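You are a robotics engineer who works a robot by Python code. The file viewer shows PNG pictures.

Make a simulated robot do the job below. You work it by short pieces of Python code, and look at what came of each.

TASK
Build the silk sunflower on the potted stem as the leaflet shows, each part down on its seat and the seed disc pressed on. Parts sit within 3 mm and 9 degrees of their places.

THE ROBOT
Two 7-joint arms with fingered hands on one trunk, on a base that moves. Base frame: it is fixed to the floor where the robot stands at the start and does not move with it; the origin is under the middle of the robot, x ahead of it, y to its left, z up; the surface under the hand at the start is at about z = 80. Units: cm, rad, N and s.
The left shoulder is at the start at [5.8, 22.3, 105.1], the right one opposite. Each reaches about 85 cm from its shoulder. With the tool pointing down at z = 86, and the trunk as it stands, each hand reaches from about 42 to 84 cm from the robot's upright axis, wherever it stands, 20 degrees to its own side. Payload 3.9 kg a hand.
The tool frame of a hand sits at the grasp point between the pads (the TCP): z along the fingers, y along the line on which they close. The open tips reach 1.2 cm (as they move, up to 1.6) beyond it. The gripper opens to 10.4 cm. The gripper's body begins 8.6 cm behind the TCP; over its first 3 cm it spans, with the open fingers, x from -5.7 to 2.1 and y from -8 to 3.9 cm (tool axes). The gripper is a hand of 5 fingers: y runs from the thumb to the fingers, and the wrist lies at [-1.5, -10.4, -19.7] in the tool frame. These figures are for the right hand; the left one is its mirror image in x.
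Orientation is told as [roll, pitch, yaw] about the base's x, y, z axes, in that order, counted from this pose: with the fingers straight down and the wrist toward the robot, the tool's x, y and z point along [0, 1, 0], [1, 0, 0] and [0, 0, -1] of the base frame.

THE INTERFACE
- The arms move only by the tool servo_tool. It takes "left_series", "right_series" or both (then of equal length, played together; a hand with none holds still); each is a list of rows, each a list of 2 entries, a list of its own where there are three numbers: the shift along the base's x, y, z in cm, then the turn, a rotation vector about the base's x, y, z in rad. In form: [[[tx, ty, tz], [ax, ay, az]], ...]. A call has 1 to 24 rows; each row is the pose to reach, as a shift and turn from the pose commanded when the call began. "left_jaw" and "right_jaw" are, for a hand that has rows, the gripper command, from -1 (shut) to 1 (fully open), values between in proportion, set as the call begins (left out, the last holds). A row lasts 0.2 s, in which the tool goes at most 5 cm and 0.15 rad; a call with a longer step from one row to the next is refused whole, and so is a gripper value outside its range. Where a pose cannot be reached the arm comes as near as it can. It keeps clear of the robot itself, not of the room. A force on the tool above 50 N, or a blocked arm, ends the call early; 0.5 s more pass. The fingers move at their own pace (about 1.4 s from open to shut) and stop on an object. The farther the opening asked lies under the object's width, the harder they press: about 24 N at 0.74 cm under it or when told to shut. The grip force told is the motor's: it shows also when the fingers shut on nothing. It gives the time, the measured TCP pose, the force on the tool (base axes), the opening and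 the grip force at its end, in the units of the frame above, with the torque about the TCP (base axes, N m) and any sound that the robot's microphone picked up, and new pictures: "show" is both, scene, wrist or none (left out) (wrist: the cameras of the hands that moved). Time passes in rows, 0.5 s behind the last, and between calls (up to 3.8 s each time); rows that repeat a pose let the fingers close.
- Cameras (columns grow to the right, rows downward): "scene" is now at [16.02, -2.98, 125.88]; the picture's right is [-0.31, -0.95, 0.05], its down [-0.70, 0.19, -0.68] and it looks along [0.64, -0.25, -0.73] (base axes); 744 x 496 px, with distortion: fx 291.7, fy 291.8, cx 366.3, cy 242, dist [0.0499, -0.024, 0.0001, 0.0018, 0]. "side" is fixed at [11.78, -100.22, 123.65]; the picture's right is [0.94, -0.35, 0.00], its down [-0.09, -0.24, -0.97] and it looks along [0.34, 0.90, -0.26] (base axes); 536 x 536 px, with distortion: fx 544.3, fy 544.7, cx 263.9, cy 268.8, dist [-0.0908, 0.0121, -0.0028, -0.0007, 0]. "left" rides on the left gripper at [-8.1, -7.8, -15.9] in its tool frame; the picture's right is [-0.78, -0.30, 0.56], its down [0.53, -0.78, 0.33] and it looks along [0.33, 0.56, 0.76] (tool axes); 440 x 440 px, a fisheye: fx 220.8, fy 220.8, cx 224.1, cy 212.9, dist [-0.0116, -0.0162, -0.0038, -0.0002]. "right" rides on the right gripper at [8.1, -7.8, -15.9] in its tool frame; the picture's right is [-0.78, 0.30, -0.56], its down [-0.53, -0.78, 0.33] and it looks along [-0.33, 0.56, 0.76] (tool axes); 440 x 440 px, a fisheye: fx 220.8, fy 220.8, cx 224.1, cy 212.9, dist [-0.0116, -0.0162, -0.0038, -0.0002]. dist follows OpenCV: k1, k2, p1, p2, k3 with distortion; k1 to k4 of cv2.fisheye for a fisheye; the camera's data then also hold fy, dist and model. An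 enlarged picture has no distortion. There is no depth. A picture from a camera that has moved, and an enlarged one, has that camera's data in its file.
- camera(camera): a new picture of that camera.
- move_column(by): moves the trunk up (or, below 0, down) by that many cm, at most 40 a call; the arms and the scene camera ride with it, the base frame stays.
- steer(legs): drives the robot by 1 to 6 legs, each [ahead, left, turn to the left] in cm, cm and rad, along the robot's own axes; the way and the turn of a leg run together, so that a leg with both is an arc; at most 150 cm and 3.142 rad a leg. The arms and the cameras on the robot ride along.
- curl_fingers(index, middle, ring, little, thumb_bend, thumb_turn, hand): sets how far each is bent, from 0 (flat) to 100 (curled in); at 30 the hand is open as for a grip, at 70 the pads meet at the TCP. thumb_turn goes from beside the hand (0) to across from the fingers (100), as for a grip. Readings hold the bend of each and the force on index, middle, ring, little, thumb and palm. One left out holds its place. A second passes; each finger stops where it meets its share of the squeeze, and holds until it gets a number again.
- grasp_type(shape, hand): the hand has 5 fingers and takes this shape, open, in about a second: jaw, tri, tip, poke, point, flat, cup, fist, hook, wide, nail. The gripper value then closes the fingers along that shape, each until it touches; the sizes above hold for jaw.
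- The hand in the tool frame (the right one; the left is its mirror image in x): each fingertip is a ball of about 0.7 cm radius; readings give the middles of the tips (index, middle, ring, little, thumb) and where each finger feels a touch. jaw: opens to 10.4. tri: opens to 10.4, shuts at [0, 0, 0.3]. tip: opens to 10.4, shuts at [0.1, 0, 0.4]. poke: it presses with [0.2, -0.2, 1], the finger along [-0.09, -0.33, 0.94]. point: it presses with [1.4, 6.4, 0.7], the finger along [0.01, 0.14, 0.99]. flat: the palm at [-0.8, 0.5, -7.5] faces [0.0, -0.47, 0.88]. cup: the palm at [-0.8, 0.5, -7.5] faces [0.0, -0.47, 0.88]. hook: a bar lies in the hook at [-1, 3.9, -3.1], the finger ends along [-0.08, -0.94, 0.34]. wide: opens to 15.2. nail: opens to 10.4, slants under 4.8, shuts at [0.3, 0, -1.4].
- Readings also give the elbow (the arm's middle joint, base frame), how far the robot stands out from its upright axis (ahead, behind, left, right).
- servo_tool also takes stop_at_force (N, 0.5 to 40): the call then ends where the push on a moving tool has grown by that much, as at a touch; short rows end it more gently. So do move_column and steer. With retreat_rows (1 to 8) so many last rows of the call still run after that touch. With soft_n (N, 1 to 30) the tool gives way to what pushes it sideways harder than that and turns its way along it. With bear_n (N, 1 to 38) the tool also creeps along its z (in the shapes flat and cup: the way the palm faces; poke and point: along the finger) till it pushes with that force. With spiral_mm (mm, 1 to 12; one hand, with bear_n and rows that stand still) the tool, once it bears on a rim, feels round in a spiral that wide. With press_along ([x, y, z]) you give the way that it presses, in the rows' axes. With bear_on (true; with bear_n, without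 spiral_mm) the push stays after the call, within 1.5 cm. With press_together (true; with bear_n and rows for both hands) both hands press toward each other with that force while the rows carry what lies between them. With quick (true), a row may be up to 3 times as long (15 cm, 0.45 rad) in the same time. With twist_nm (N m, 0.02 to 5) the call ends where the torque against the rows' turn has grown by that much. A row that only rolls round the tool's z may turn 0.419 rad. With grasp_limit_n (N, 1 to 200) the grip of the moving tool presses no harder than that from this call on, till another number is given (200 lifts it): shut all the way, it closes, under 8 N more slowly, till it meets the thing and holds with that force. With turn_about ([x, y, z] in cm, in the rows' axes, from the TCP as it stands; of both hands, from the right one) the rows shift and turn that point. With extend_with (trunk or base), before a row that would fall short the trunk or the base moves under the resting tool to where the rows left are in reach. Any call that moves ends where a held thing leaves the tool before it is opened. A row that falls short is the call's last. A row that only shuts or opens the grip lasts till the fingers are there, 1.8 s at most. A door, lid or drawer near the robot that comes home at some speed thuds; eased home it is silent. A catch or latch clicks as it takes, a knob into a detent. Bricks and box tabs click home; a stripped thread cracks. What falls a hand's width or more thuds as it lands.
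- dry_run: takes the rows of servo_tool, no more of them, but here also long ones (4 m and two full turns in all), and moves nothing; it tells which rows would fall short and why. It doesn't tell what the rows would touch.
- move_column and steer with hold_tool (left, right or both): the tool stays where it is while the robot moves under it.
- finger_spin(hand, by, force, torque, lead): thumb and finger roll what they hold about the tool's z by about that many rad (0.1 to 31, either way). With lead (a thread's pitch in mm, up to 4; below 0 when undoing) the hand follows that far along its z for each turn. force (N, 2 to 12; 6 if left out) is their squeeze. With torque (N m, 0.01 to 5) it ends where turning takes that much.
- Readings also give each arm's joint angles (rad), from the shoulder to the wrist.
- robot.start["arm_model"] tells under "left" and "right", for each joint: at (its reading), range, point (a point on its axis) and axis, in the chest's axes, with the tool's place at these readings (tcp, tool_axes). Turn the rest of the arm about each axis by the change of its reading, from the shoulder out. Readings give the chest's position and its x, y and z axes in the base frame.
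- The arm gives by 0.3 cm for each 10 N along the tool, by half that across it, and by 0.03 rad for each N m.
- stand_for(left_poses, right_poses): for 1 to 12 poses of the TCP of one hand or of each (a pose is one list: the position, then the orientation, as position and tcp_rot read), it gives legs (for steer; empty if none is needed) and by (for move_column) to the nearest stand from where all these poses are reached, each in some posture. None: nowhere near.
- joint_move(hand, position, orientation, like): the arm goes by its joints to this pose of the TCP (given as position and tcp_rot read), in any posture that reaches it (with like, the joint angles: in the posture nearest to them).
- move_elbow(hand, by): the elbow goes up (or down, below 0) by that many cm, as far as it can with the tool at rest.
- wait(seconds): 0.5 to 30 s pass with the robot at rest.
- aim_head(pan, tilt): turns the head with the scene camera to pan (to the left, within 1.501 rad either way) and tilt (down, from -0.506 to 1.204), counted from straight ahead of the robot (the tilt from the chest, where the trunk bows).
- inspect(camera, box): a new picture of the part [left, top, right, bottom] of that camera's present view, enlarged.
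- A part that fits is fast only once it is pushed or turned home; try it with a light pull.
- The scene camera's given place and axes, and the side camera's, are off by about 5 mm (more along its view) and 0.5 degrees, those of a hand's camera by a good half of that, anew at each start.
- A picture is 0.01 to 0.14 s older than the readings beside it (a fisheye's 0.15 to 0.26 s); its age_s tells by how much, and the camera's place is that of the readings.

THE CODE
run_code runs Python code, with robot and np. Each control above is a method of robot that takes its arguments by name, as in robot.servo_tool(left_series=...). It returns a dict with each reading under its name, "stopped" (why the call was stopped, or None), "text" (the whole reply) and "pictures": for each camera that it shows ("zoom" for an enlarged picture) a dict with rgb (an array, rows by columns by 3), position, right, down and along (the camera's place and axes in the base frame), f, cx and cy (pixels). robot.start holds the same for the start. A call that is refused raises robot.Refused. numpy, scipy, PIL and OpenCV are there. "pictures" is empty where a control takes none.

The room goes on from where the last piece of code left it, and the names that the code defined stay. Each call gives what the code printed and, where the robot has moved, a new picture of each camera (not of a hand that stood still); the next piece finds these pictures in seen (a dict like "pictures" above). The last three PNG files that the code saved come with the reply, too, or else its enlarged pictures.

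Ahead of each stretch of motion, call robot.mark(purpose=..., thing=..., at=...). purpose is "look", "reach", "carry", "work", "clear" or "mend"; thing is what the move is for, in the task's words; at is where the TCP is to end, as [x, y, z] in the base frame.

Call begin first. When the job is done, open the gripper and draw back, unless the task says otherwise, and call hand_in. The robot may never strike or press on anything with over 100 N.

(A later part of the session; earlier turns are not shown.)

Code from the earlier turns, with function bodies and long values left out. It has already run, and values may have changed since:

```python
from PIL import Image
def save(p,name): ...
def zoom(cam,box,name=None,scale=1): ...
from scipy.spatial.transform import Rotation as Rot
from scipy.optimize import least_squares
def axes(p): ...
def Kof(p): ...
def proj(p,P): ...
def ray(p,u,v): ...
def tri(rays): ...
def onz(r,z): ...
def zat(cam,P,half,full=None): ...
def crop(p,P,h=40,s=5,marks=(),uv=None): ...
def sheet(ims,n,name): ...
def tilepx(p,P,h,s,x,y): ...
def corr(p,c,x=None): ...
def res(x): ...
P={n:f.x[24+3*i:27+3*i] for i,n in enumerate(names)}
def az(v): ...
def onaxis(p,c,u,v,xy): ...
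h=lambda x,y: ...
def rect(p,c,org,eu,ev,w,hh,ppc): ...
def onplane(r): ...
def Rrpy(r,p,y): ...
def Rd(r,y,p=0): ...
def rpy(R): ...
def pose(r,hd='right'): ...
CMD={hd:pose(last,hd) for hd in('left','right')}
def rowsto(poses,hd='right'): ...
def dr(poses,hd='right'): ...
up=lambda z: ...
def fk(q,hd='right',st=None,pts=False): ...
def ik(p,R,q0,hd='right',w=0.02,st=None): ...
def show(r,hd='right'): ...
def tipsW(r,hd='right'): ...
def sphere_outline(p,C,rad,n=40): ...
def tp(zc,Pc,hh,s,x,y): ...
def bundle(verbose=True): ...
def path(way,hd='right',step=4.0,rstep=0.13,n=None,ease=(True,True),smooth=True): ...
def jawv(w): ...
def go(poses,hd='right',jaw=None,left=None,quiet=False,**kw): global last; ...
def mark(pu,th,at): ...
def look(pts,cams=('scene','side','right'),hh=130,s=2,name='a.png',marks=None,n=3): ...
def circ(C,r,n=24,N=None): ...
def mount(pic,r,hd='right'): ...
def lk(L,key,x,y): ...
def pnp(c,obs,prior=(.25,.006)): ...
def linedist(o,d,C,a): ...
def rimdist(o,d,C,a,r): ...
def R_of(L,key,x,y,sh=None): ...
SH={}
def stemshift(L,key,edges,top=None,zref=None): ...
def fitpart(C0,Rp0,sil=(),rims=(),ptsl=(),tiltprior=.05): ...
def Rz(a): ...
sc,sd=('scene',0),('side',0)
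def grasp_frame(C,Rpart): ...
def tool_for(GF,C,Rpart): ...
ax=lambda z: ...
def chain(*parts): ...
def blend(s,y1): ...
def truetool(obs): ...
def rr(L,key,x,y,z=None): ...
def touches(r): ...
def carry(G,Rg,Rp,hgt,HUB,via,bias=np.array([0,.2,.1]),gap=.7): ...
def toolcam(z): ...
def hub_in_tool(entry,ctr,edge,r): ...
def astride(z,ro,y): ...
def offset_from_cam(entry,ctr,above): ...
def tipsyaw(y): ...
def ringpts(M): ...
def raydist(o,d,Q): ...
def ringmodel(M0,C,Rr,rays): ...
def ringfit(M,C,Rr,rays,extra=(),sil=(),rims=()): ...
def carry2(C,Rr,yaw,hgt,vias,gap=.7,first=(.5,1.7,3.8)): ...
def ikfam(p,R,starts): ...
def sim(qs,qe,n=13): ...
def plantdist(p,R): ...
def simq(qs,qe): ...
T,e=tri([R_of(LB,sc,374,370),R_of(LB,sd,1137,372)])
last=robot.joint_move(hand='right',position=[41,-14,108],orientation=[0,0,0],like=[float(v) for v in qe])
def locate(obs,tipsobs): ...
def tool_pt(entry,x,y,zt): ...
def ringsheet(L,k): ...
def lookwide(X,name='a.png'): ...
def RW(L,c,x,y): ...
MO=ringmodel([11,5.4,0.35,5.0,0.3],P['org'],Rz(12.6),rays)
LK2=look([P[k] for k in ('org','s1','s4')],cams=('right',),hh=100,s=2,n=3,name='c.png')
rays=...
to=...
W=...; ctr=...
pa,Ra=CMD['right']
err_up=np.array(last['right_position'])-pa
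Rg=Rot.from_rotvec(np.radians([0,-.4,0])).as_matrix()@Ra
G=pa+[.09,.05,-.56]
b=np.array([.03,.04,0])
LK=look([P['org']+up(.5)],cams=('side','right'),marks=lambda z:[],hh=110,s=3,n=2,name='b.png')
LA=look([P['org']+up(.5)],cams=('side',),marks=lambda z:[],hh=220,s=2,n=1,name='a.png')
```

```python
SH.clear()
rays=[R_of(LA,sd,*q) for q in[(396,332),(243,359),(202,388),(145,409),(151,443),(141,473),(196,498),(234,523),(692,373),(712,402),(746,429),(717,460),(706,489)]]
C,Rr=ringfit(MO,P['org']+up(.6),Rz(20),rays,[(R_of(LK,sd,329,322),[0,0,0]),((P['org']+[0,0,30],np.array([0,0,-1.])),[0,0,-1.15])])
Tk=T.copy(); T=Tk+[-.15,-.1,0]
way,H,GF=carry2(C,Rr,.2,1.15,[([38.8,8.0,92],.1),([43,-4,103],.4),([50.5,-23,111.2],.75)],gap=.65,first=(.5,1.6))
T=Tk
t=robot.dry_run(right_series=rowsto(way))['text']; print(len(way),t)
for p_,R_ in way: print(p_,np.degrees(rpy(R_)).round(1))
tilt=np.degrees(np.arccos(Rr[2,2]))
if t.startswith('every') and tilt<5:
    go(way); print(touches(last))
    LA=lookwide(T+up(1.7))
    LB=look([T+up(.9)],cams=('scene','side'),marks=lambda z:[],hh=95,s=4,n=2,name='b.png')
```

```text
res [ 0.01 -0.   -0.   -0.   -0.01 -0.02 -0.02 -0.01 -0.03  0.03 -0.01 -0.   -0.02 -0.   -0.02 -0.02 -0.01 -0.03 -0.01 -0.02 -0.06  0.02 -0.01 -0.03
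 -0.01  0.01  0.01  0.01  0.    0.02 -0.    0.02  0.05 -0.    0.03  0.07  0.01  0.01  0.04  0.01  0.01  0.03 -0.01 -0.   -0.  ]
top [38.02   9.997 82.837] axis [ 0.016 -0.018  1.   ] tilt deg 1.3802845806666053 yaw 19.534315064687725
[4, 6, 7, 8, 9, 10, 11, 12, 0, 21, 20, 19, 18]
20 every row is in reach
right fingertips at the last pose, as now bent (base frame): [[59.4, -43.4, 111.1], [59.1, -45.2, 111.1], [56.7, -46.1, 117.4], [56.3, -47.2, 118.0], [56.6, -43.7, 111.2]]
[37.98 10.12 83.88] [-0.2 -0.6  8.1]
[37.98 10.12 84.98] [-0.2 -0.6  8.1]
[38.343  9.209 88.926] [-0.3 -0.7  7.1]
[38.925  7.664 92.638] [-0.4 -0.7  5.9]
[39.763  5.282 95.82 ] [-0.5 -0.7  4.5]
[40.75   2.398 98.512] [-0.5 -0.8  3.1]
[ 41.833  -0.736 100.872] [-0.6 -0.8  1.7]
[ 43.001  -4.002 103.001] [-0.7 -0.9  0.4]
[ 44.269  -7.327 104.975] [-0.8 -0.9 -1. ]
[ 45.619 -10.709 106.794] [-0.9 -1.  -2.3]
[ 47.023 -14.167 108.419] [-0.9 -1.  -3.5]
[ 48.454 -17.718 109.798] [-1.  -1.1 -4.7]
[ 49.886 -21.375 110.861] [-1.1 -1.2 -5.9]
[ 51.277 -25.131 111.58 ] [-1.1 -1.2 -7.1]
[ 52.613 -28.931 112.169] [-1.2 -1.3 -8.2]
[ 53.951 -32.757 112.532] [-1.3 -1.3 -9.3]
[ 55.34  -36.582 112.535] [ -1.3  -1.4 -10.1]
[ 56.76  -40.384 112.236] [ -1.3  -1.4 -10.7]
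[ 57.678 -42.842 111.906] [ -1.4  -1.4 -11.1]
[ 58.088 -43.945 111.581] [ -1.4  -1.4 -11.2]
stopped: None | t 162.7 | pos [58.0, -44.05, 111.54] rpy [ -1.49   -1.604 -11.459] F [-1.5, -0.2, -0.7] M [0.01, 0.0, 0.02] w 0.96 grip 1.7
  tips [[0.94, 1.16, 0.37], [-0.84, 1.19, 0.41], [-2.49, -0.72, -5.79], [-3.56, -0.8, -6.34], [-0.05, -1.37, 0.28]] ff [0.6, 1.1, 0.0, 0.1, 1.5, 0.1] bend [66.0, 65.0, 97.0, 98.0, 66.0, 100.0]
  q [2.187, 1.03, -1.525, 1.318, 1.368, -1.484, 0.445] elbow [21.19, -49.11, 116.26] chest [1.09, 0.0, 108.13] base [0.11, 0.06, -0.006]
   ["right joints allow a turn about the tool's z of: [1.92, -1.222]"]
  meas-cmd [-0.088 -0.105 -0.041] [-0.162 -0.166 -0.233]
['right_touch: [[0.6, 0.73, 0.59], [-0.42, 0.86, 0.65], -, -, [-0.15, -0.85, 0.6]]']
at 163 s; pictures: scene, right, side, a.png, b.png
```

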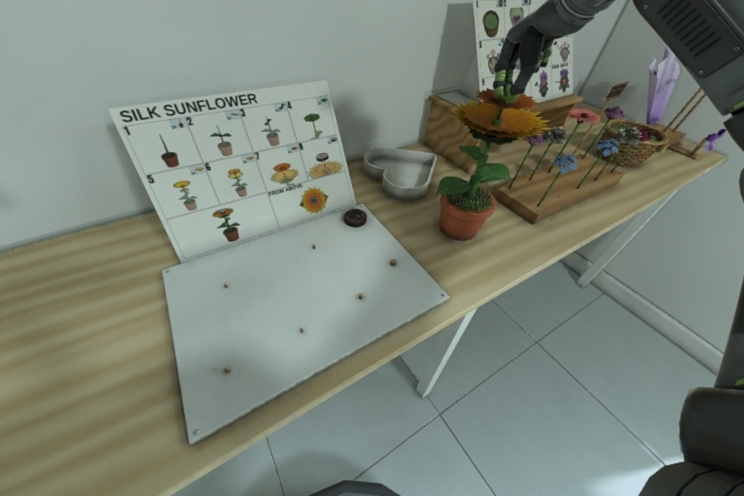

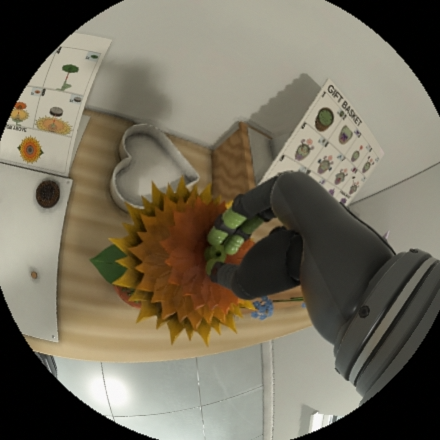

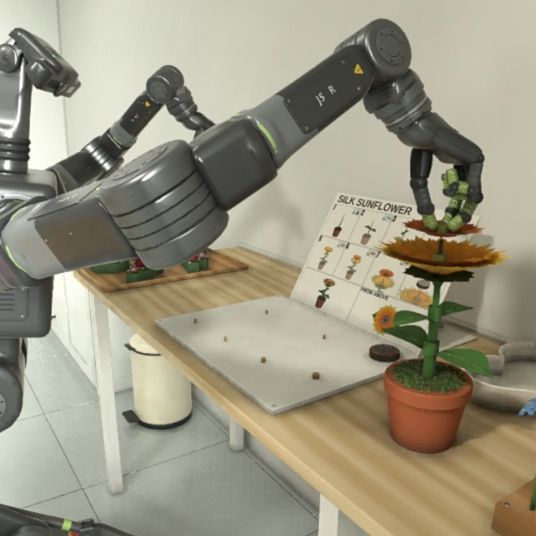

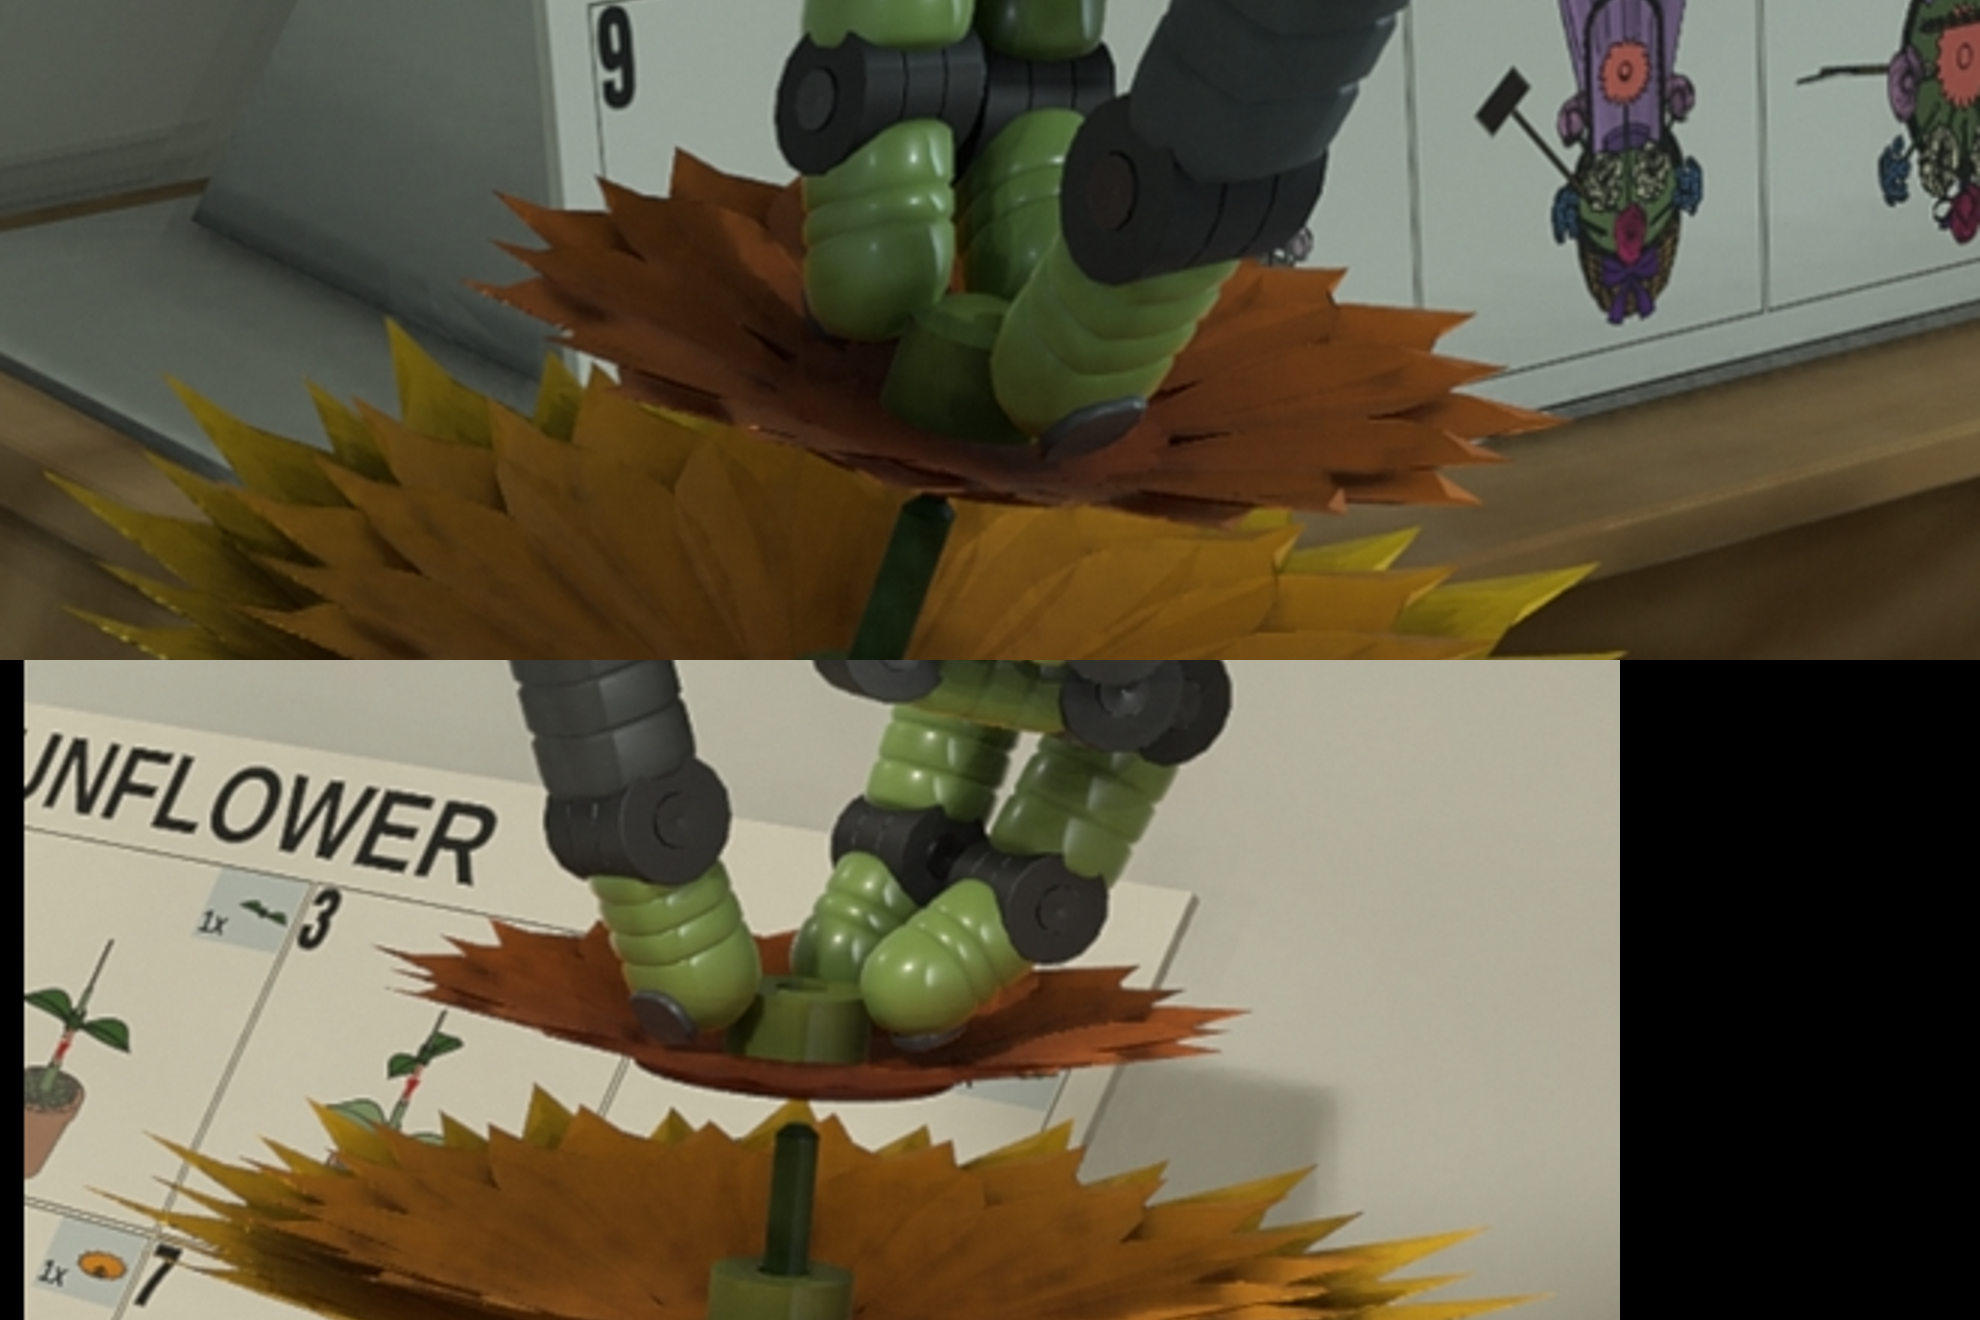

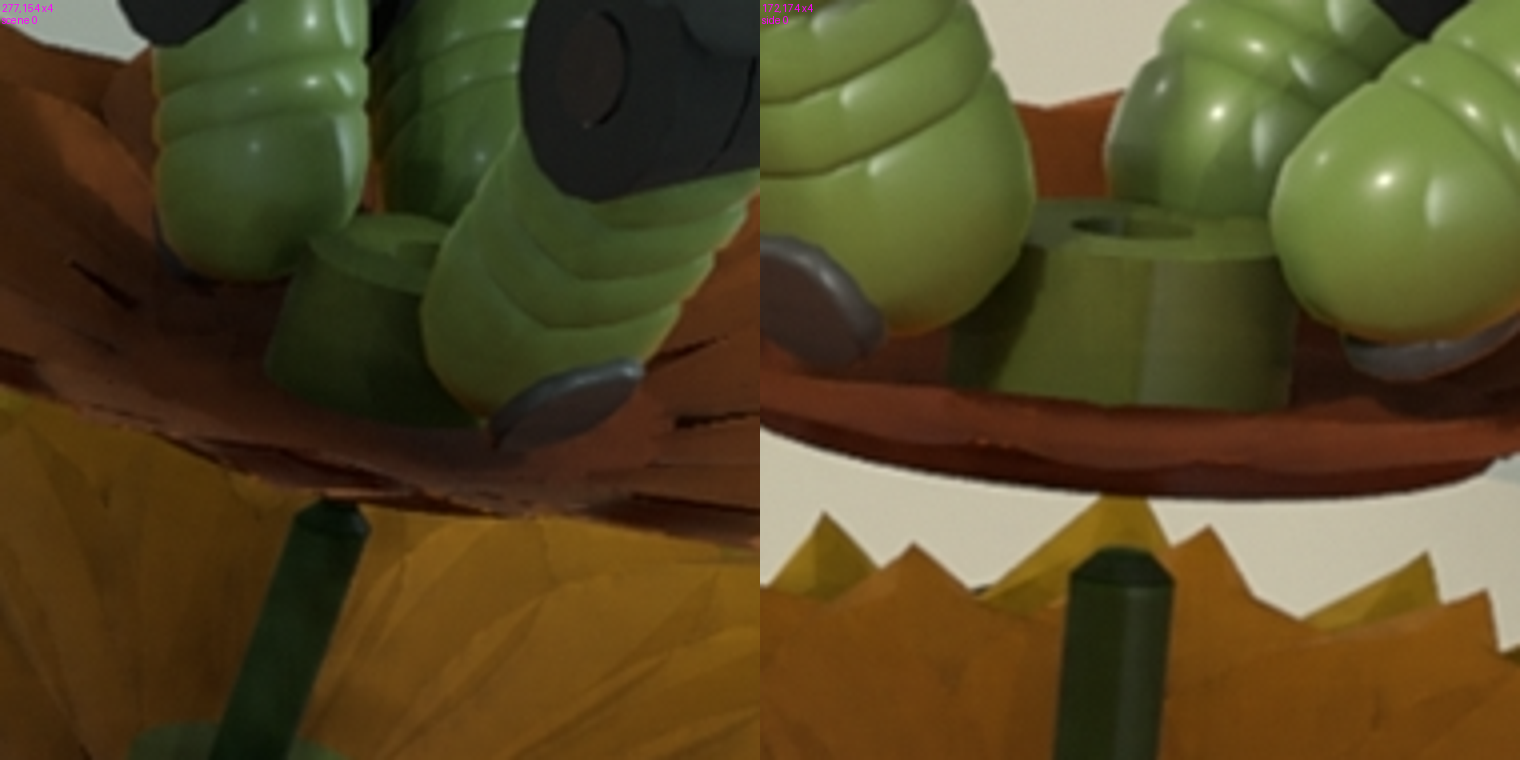

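```python
SH.clear()
stemshift(LB,sc,[(294,520),(211,755),(370,532),(289,755)])
stemshift(LB,sd,[(1070,580),(1174,584),(1056,755),(1160,755)],(1122,549))
rays=[RW(LA,'scene',x,y) for x,y in [(677,146),(597,176),(494,190),(494,240),(465,283),(1349,268),(1477,312),(1508,371),(1570,423),(1510,462),(1483,505)]]
rays+=[RW(LA,'side',x,y) for x,y in [(491,920),(443,935),(374,945),(391,968),(386,988),(1139,966),(1184,991),(1251,1012),(1229,1030),(1222,1051)]]
C,Rr=ringfit(MO,T+up(1.8),Rz(.2),rays,[(R_of(LB,sd,1134,228),[0,0,0]),(R_of(LB,sc,427,257),[0,0,0])])
off=C-1.15*Rr[:,2]-T; print(C-T,'bottom',off)
```

```text
shift scene [ 0.008  0.008 -0.   ] [np.float64(-0.271), np.float64(-0.269), np.float64(0.271), np.float64(0.269)]
shift side [-0.     0.006  0.024] [np.float64(-0.276), np.float64(0.265), np.float64(-0.265), np.float64(0.276)]
res [-0.01 -0.02  0.   -0.01 -0.   -0.01 -0.02 -0.02 -0.01 -0.03 -0.01 -0.05 -0.02  0.01 -0.08 -0.01 -0.01 -0.01 -0.02 -0.02  0.01  0.01  0.01 -0.
  0.01 -0.    0.03  0.   -0.01  0.03 -0.01 -0.02  0.02 -0.02  0.01 -0.   -0.    0.   -0.01 -0.   -0.   -0.01 -0.   -0.   -0.03 -0.02  0.   -0.04
 -0.01  0.02  0.04 -0.02  0.03  0.04 -0.02  0.03  0.07  0.01 -0.    0.02  0.    0.02  0.08 -0.01  0.01 -0.01  0.   -0.01  0.04]
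top [ 58.126 -43.927 111.032] axis [ 0.01  -0.006  1.   ] tilt deg 0.6516823105386168 yaw 0.7491431601609945
[0, 1, 2, 3, 4, 17, 16, 15, 14, 13, 12, 6, 7, 8, 9, 10, 0, 21, 20, 19, 18]
[-0.114  0.06   1.791] bottom [-0.125  0.067  0.641]
at 163 s; pictures: none, as the robot has not moved
```

```python
GF=grasp_frame(C,Rr)
zs=[110.9,110.65,110.35,110.0,109.6,109.15,108.8,108.55,108.4]
poses=[tool_for(GF,ax(z),Rz(.3)) for z in zs]
mark('carry','orange petal ring',poses[-1][0])
go(poses,stop_at_force=3); print(touches(last))
LA=lookwide(ax(108.4))
```

```text
stopped: None | t 164.8 | pos [58.04, -44.06, 108.87] rpy [ -1.604  -2.12  -11.918] F [-0.2, 0.4, -0.3] M [0.0, 0.04, 0.0] w 0.96 grip 1.4
  tips [[0.94, 1.16, 0.37], [-0.84, 1.19, 0.41], [-2.49, -0.72, -5.79], [-3.56, -0.8, -6.34], [-0.05, -1.37, 0.28]] ff [0.6, 1.1, 0.0, 0.0, 1.4, 0.0] bend [66.0, 66.0, 97.0, 98.0, 66.0, 100.0]
  q [2.138, 1.07, -1.531, 1.386, 1.342, -1.436, 0.489] elbow [20.83, -49.93, 115.26] chest [1.09, 0.0, 108.12] base [0.11, 0.06, -0.006]
   ["right joints allow a turn about the tool's z of: [1.92, -1.396]"]
  meas-cmd [-0.157 -0.058 -0.079] [-0.036 -0.093 -0.248]
['right_touch: [[0.6, 0.59, 0.63], [-0.51, 0.95, 0.6], -, -, [-0.02, -0.83, 0.6]]']
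at 165 s; pictures: scene, right, side, a.png
```

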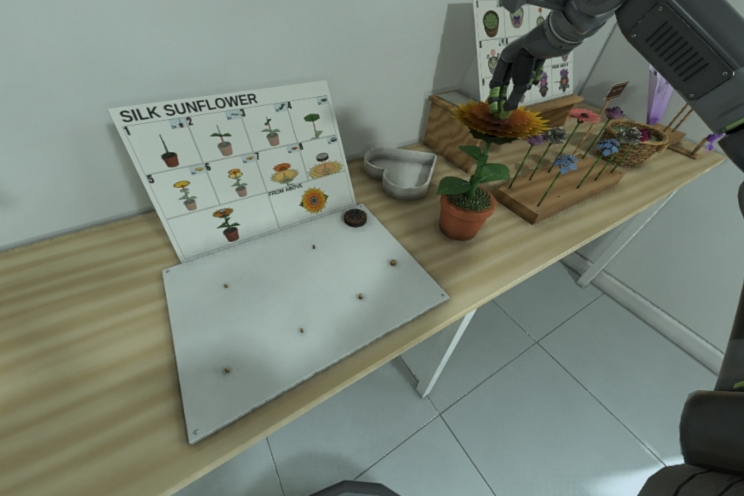

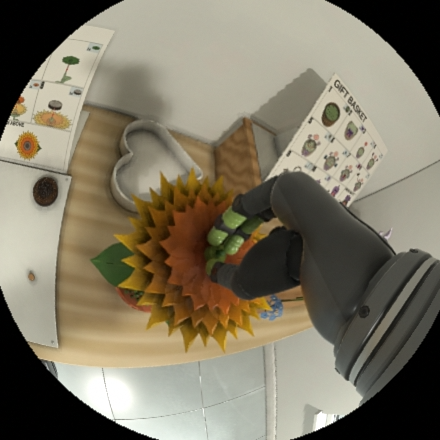

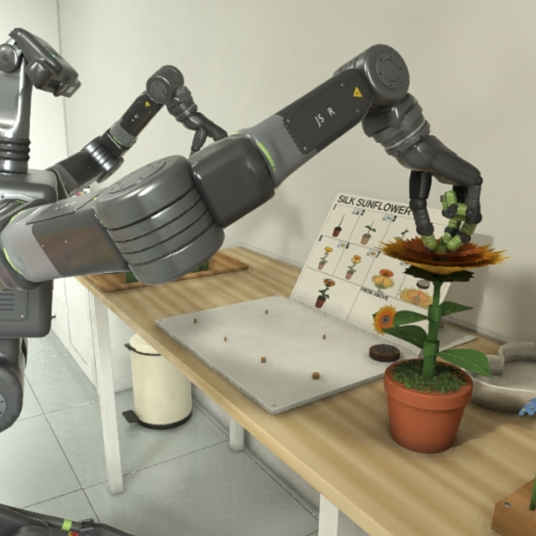

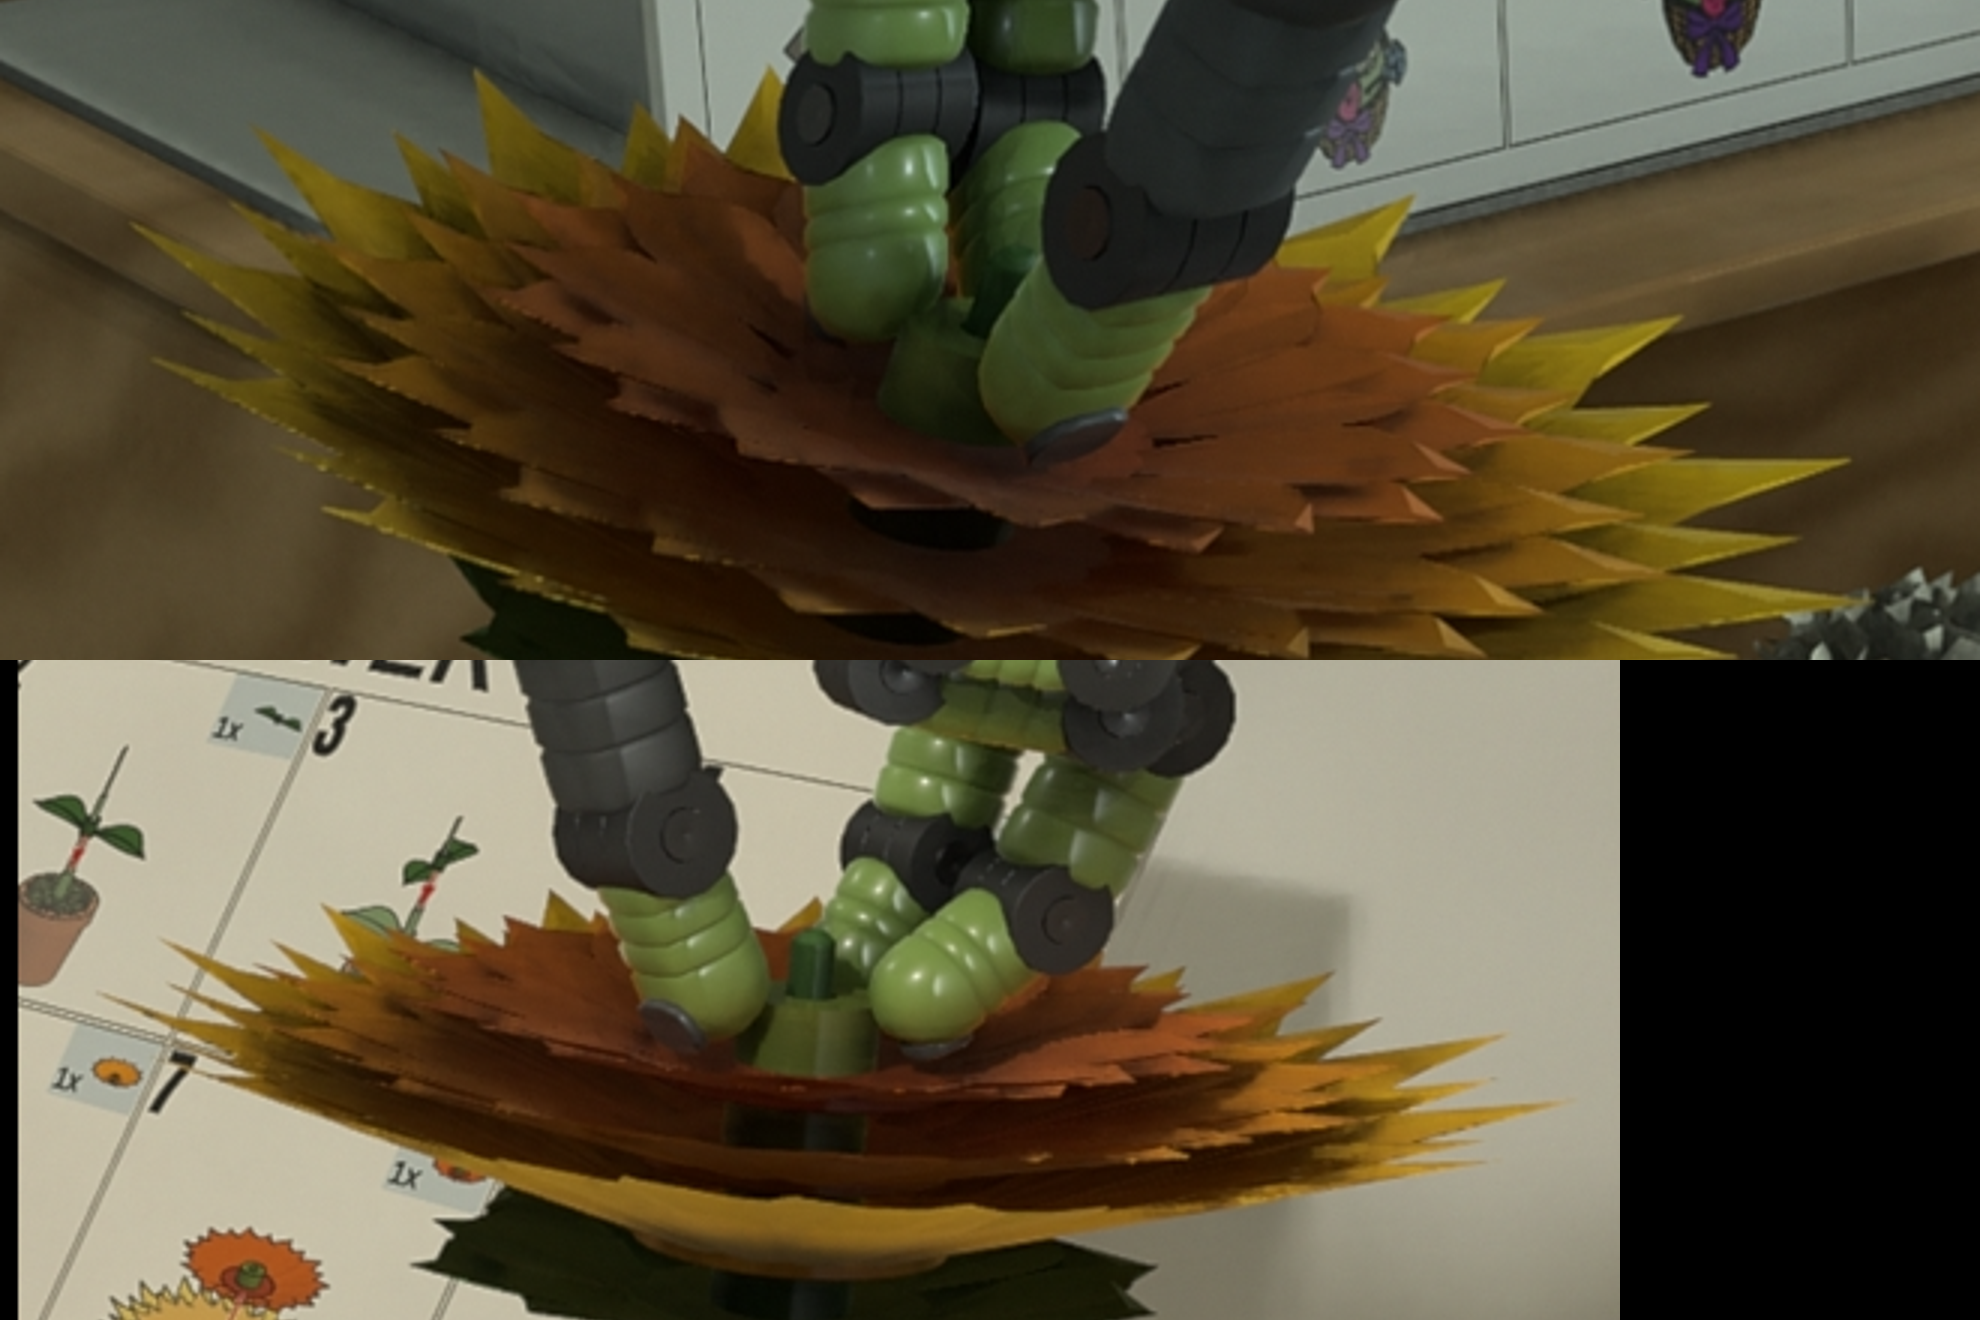

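```python
SH.clear()
rays=[RW(LA,'scene',x,y) for x,y in [(692,140),(611,172),(513,195),(516,245),(489,292),(1332,269),(1447,320),(1475,378),(1527,429),(1470,472),(1445,520),(1313,532)]]
rays+=[RW(LA,'side',x,y) for x,y in [(505,920),(1148,966),(1190,994),(1256,1018)]]
C,Rr=ringfit(MO,ax(108.4),Rz(.3),rays,[(RW(LA,'side',809,997),[0,0,0])])
D0=np.array([67.2,-19.6,82.3])
LD=look([D0],cams=('scene','side','right'),marks=lambda z:[(proj(z,D0),(255,0,0))],hh=165,s=2,n=3,name='a.png')
```

```text
res [-0.04 -0.04 -0.02 -0.03 -0.03 -0.01 -0.01  0.01 -0.05 -0.06  0.   -0.14 -0.06  0.03 -0.2  -0.01 -0.01 -0.    0.03  0.01  0.05  0.03  0.01  0.04
  0.02 -0.04  0.12  0.01 -0.04  0.09 -0.01 -0.03  0.04 -0.02 -0.02  0.   -0.08  0.05 -0.03 -0.    0.01  0.02 -0.01  0.02  0.04  0.01  0.02  0.07
 -0.04  0.04  0.01]
top [ 58.245 -43.987 108.381] axis [ 0.008 -0.004  1.   ] tilt deg 0.5367399682522428 yaw 0.44843175857007184
[0, 1, 2, 3, 4, 17, 16, 15, 14, 13, 12, 11, 6, 0, 21, 20]
at 165 s; pictures: a.png
```

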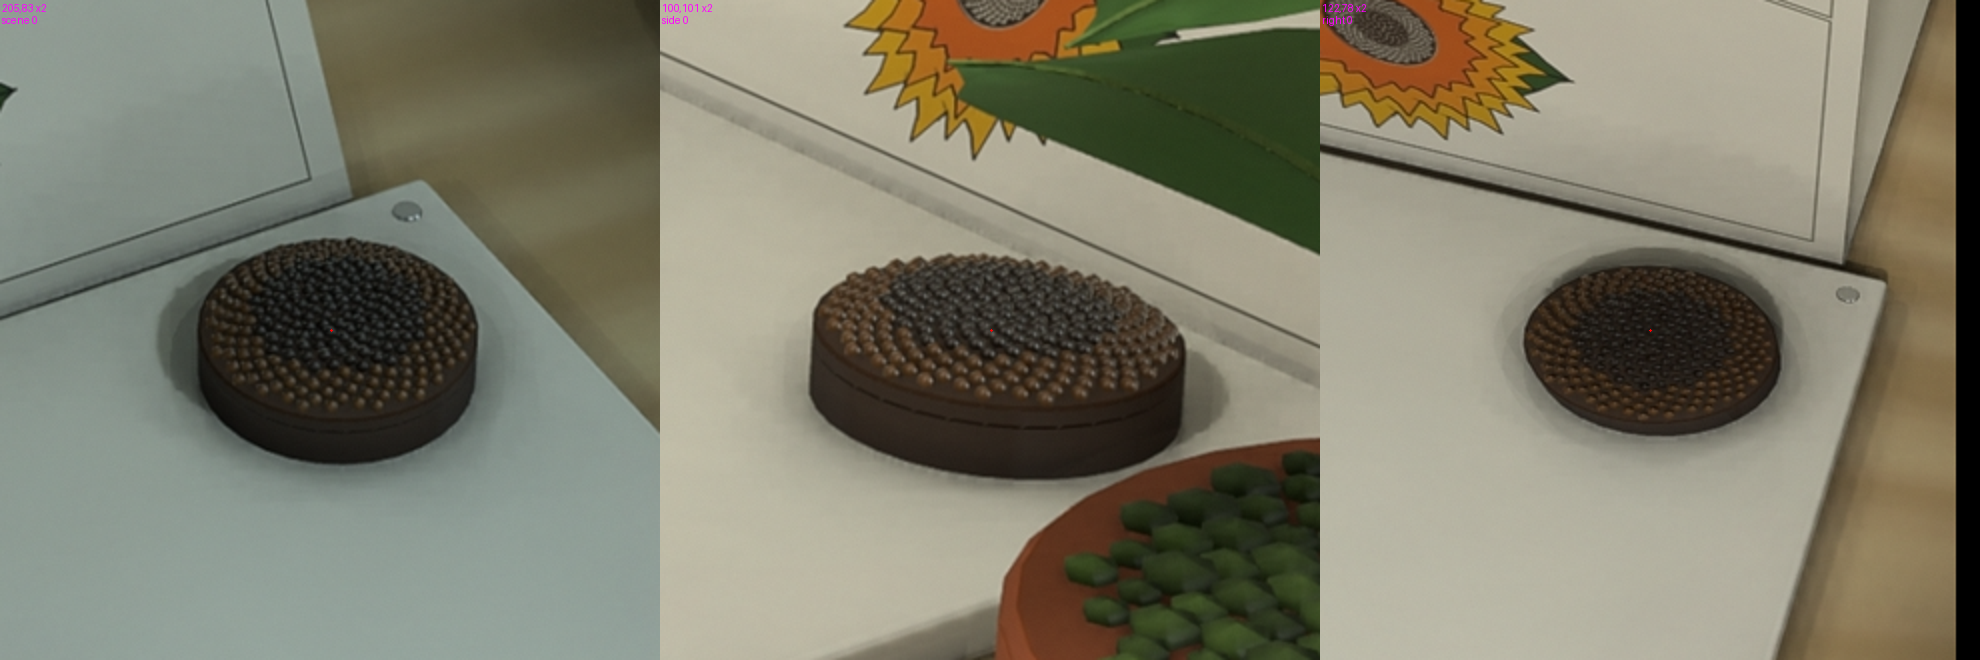

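```python
LD=look([D0],cams=('scene','side'),marks=lambda z:[],hh=110,s=4,n=2,name='a.png')
full=robot.camera(camera='scene')['pictures']['scene']
im=Image.fromarray(full['rgb']).crop((240,60,480,260)).resize((1200,1000),Image.LANCZOS); im.save('b.png')
fs=robot.camera(camera='side')['pictures']['side']
im=Image.fromarray(fs['rgb']).crop((280,180,520,380)).resize((1200,1000),Image.LANCZOS); im.save('c.png')
```

```text
at 165 s; pictures: a.png, b.png, c.png
```

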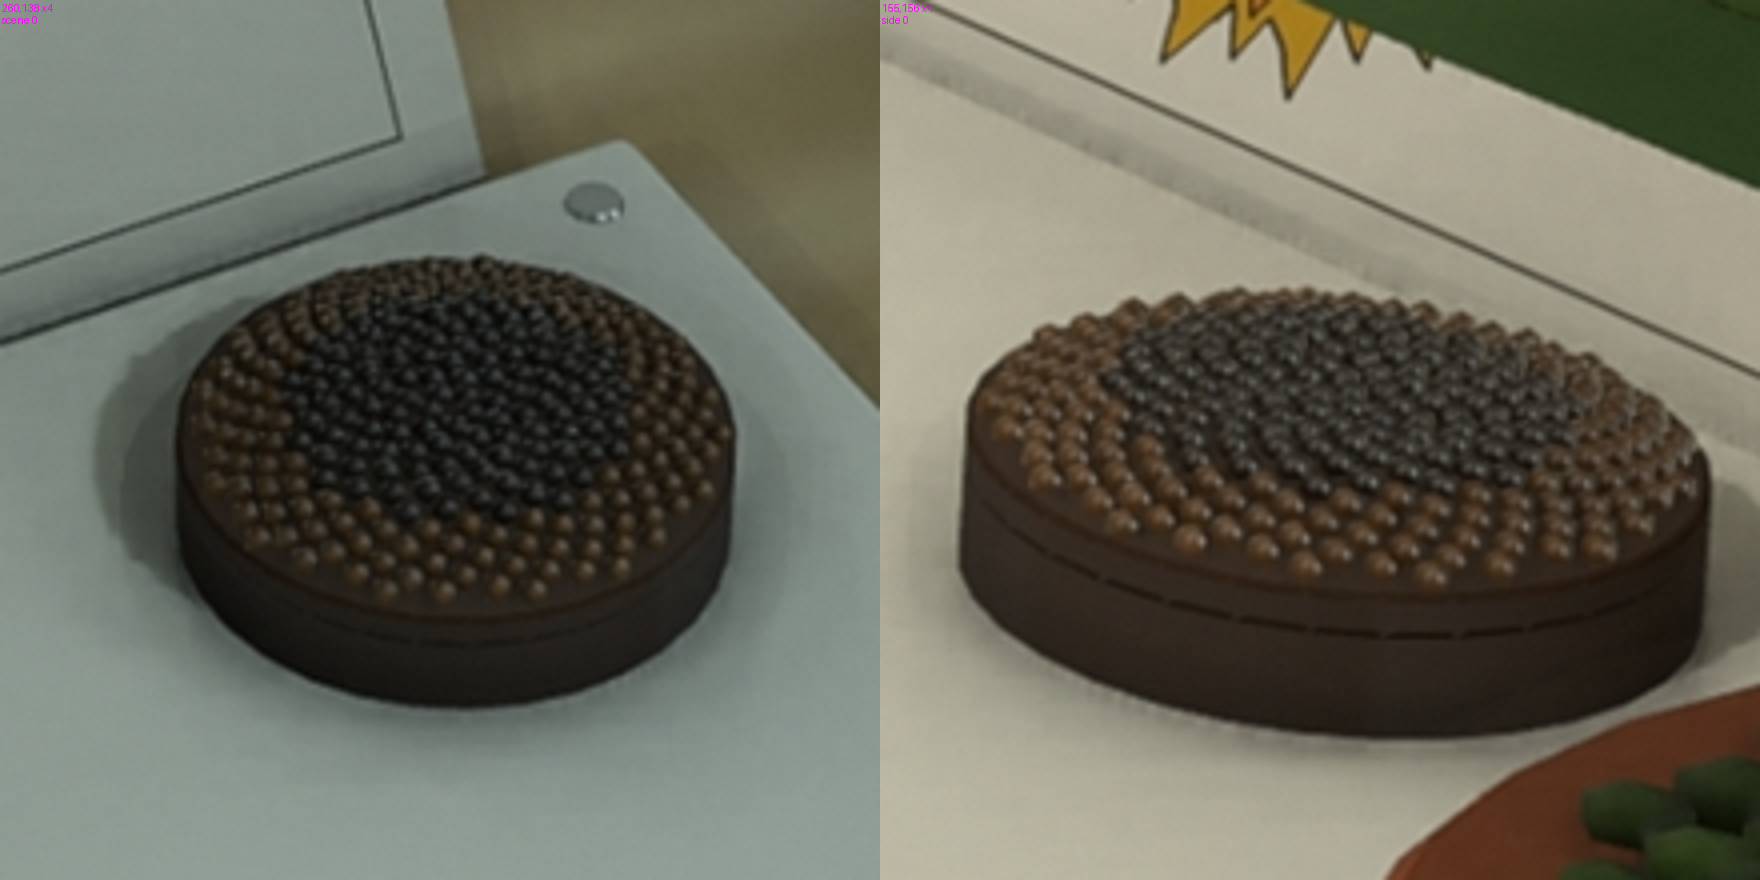

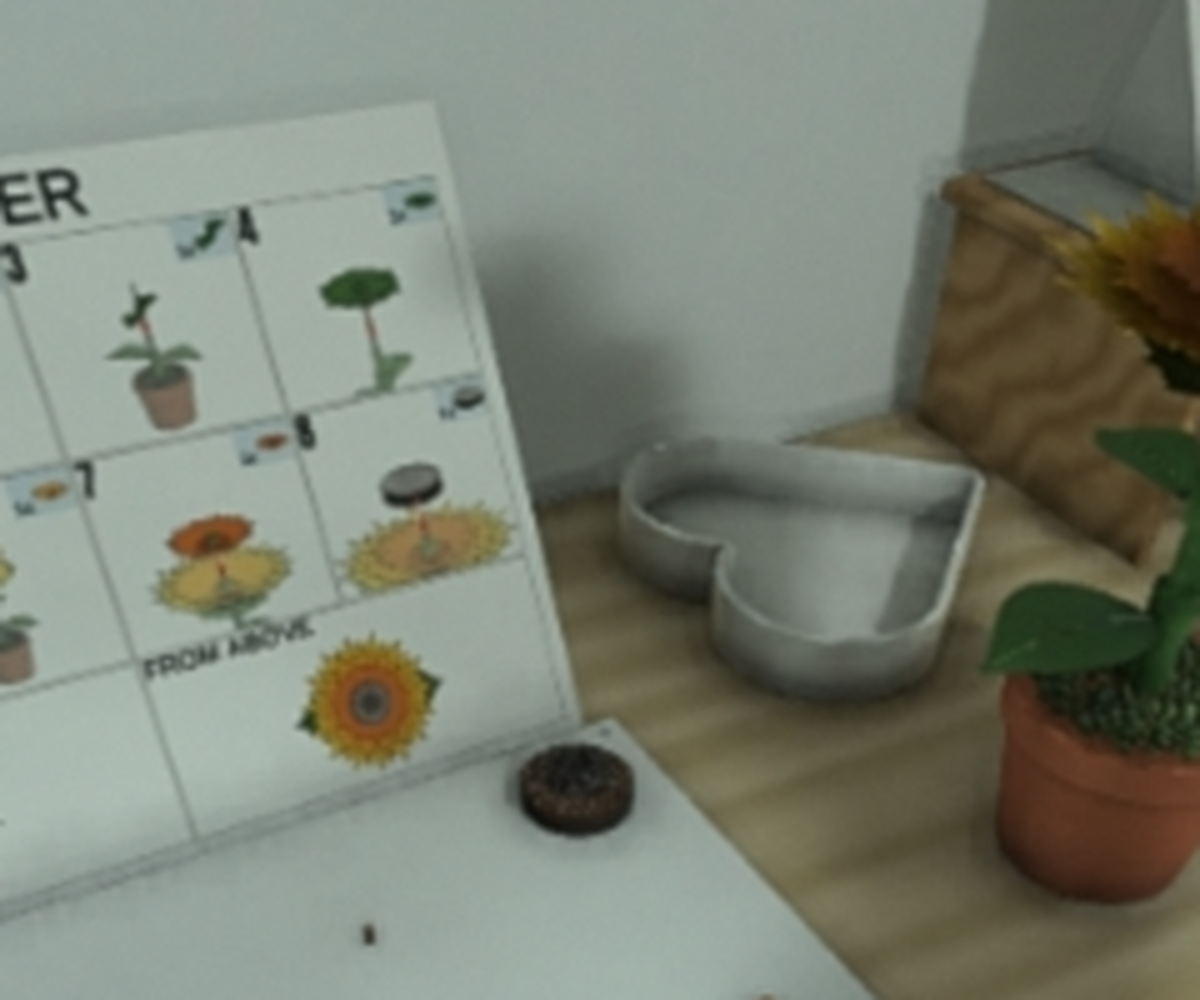

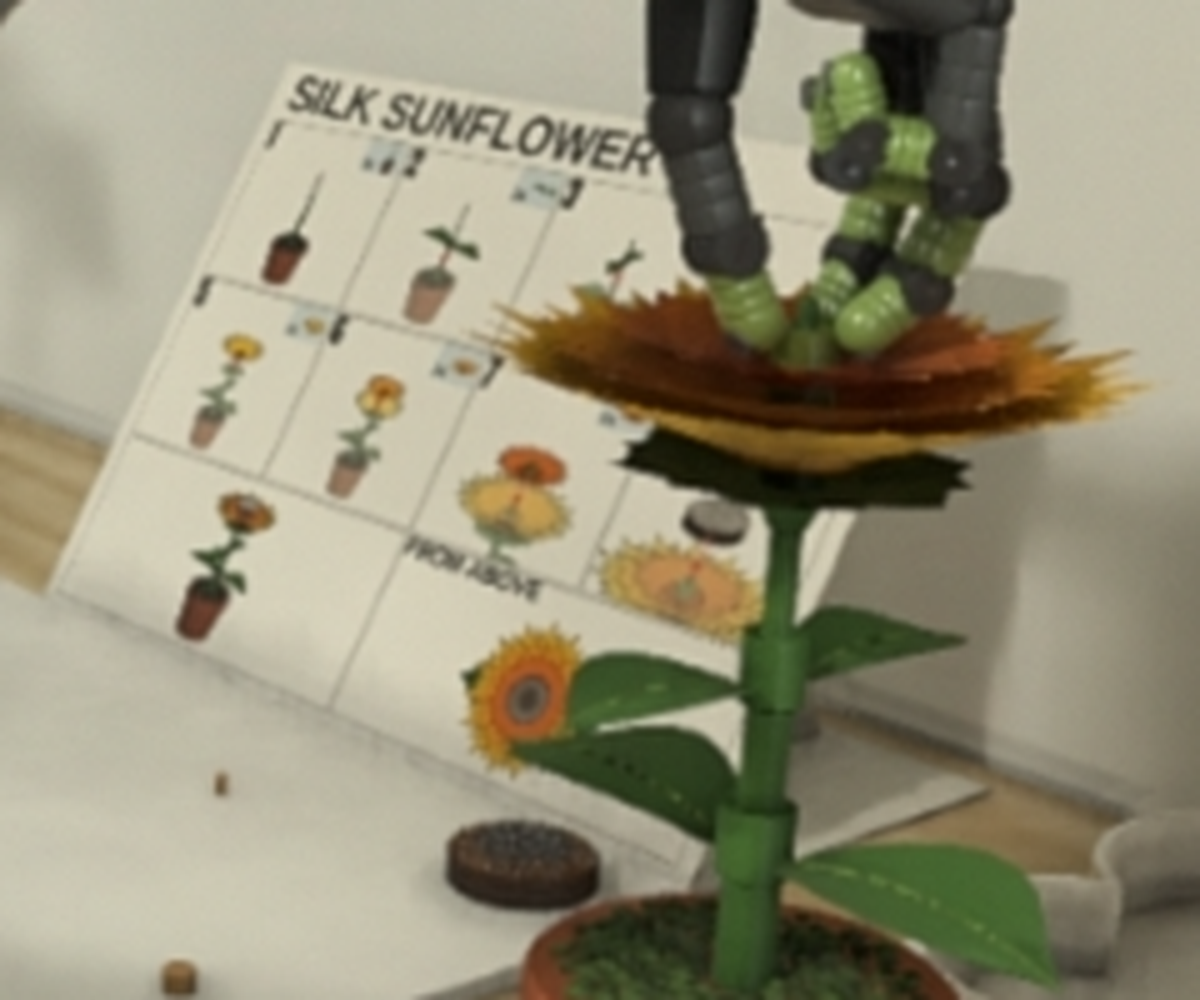

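```python
SH.clear()
silD=[R_of(LD,sc,177,450),R_of(LD,sc,177,510),R_of(LD,sc,736,440),R_of(LD,sc,731,540),R_of(LD,sd,966,420),R_of(LD,sd,959,560),R_of(LD,sd,1713,490),R_of(LD,sd,1704,620)]
botD=[R_of(LD,sc,*q) for q in[(200,590),(300,675),(460,708),(600,682),(700,612)]]+[R_of(LD,sd,*q) for q in[(1000,620),(1150,698),(1400,739),(1560,722),(1660,683)]]
topD=[R_of(LD,sc,*q) for q in[(220,528),(330,598),(460,620),(600,596),(700,525)]]+[R_of(LD,sd,*q) for q in[(1020,495),(1170,565),(1400,601),(1560,586),(1660,549)]]
def fD(x):
    C=np.array([x[0],x[1],0]); a=np.array([0,0,1.])
    return [abs(linedist(o,d,C,a))-x[2] for o,d in silD]+[rimdist(o,d,C+a*x[3],a,x[2]) for o,d in botD]+[rimdist(o,d,C+a*x[4],a,x[2]) for o,d in topD]
s_=least_squares(fD,[67.2,-19.6,2.7,81.05,82.2]); print(s_.x,np.round(s_.fun,2))
DX=s_.x
print('dome top',tri([R_of(LD,sc,458,388),R_of(LD,sd,1343,385)]))
# leaflet plane
cs,cd=corr(full,'scene'),corr(fs,'side')
def rs(x,y): return ray(cs,240+(x+.5)/5-.5,60+(y+.5)/5-.5)
def rd(x,y): return ray(cd,280+(x+.5)/5-.5,180+(y+.5)/5-.5)
Bp=[tri([rs(*a),rd(*b)]) for a,b in[((194,836),(331,708)),((130,660),(412,530)),((342,597),(582,587)),((564,716),(674,863)),((236,212),(562,178))]]
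for q in Bp: print(q)
Bq=np.array([q[0] for q in Bp]); u,sv,vt=np.linalg.svd(Bq-Bq.mean(0)); nB=vt[2]*-np.sign(vt[2][0]); print(nB,sv,'dist of disc centre',(np.array([DX[0],DX[1],81.7])-Bq.mean(0))@nB)
print('board corner',onz(rs(582,724),81.05))
```

```text
[ 67.246 -19.759   2.87   81.146  82.318] [ 0.    0.01 -0.    0.01  0.02  0.01  0.01  0.01 -0.02  0.01  0.01 -0.01 -0.01 -0.01  0.    0.02 -0.01 -0.01 -0.03 -0.01 -0.01 -0.01 -0.05  0.01
  0.02  0.03  0.01 -0.02]
dome top (array([ 67.264, -19.773,  82.869]), [0.043, 0.043])
(array([69.163, -1.322, 81.478]), [0.053, 0.053])
(array([73.405, -0.232, 88.883]), [0.001, 0.001])
(array([ 75.583, -10.299,  89.128]), [0.074, 0.074])
(array([ 73.382, -20.858,  81.471]), [0.09, 0.09])
(array([ 75.063,  -7.924, 106.379]), [0.676, 0.676])
[-0.975 -0.15   0.165] [20.85  16.447  3.154] dist of disc centre 6.382968886084762
board corner [ 73.137 -21.774  81.05 ]
at 165 s; pictures: none, as the robot has not moved
```

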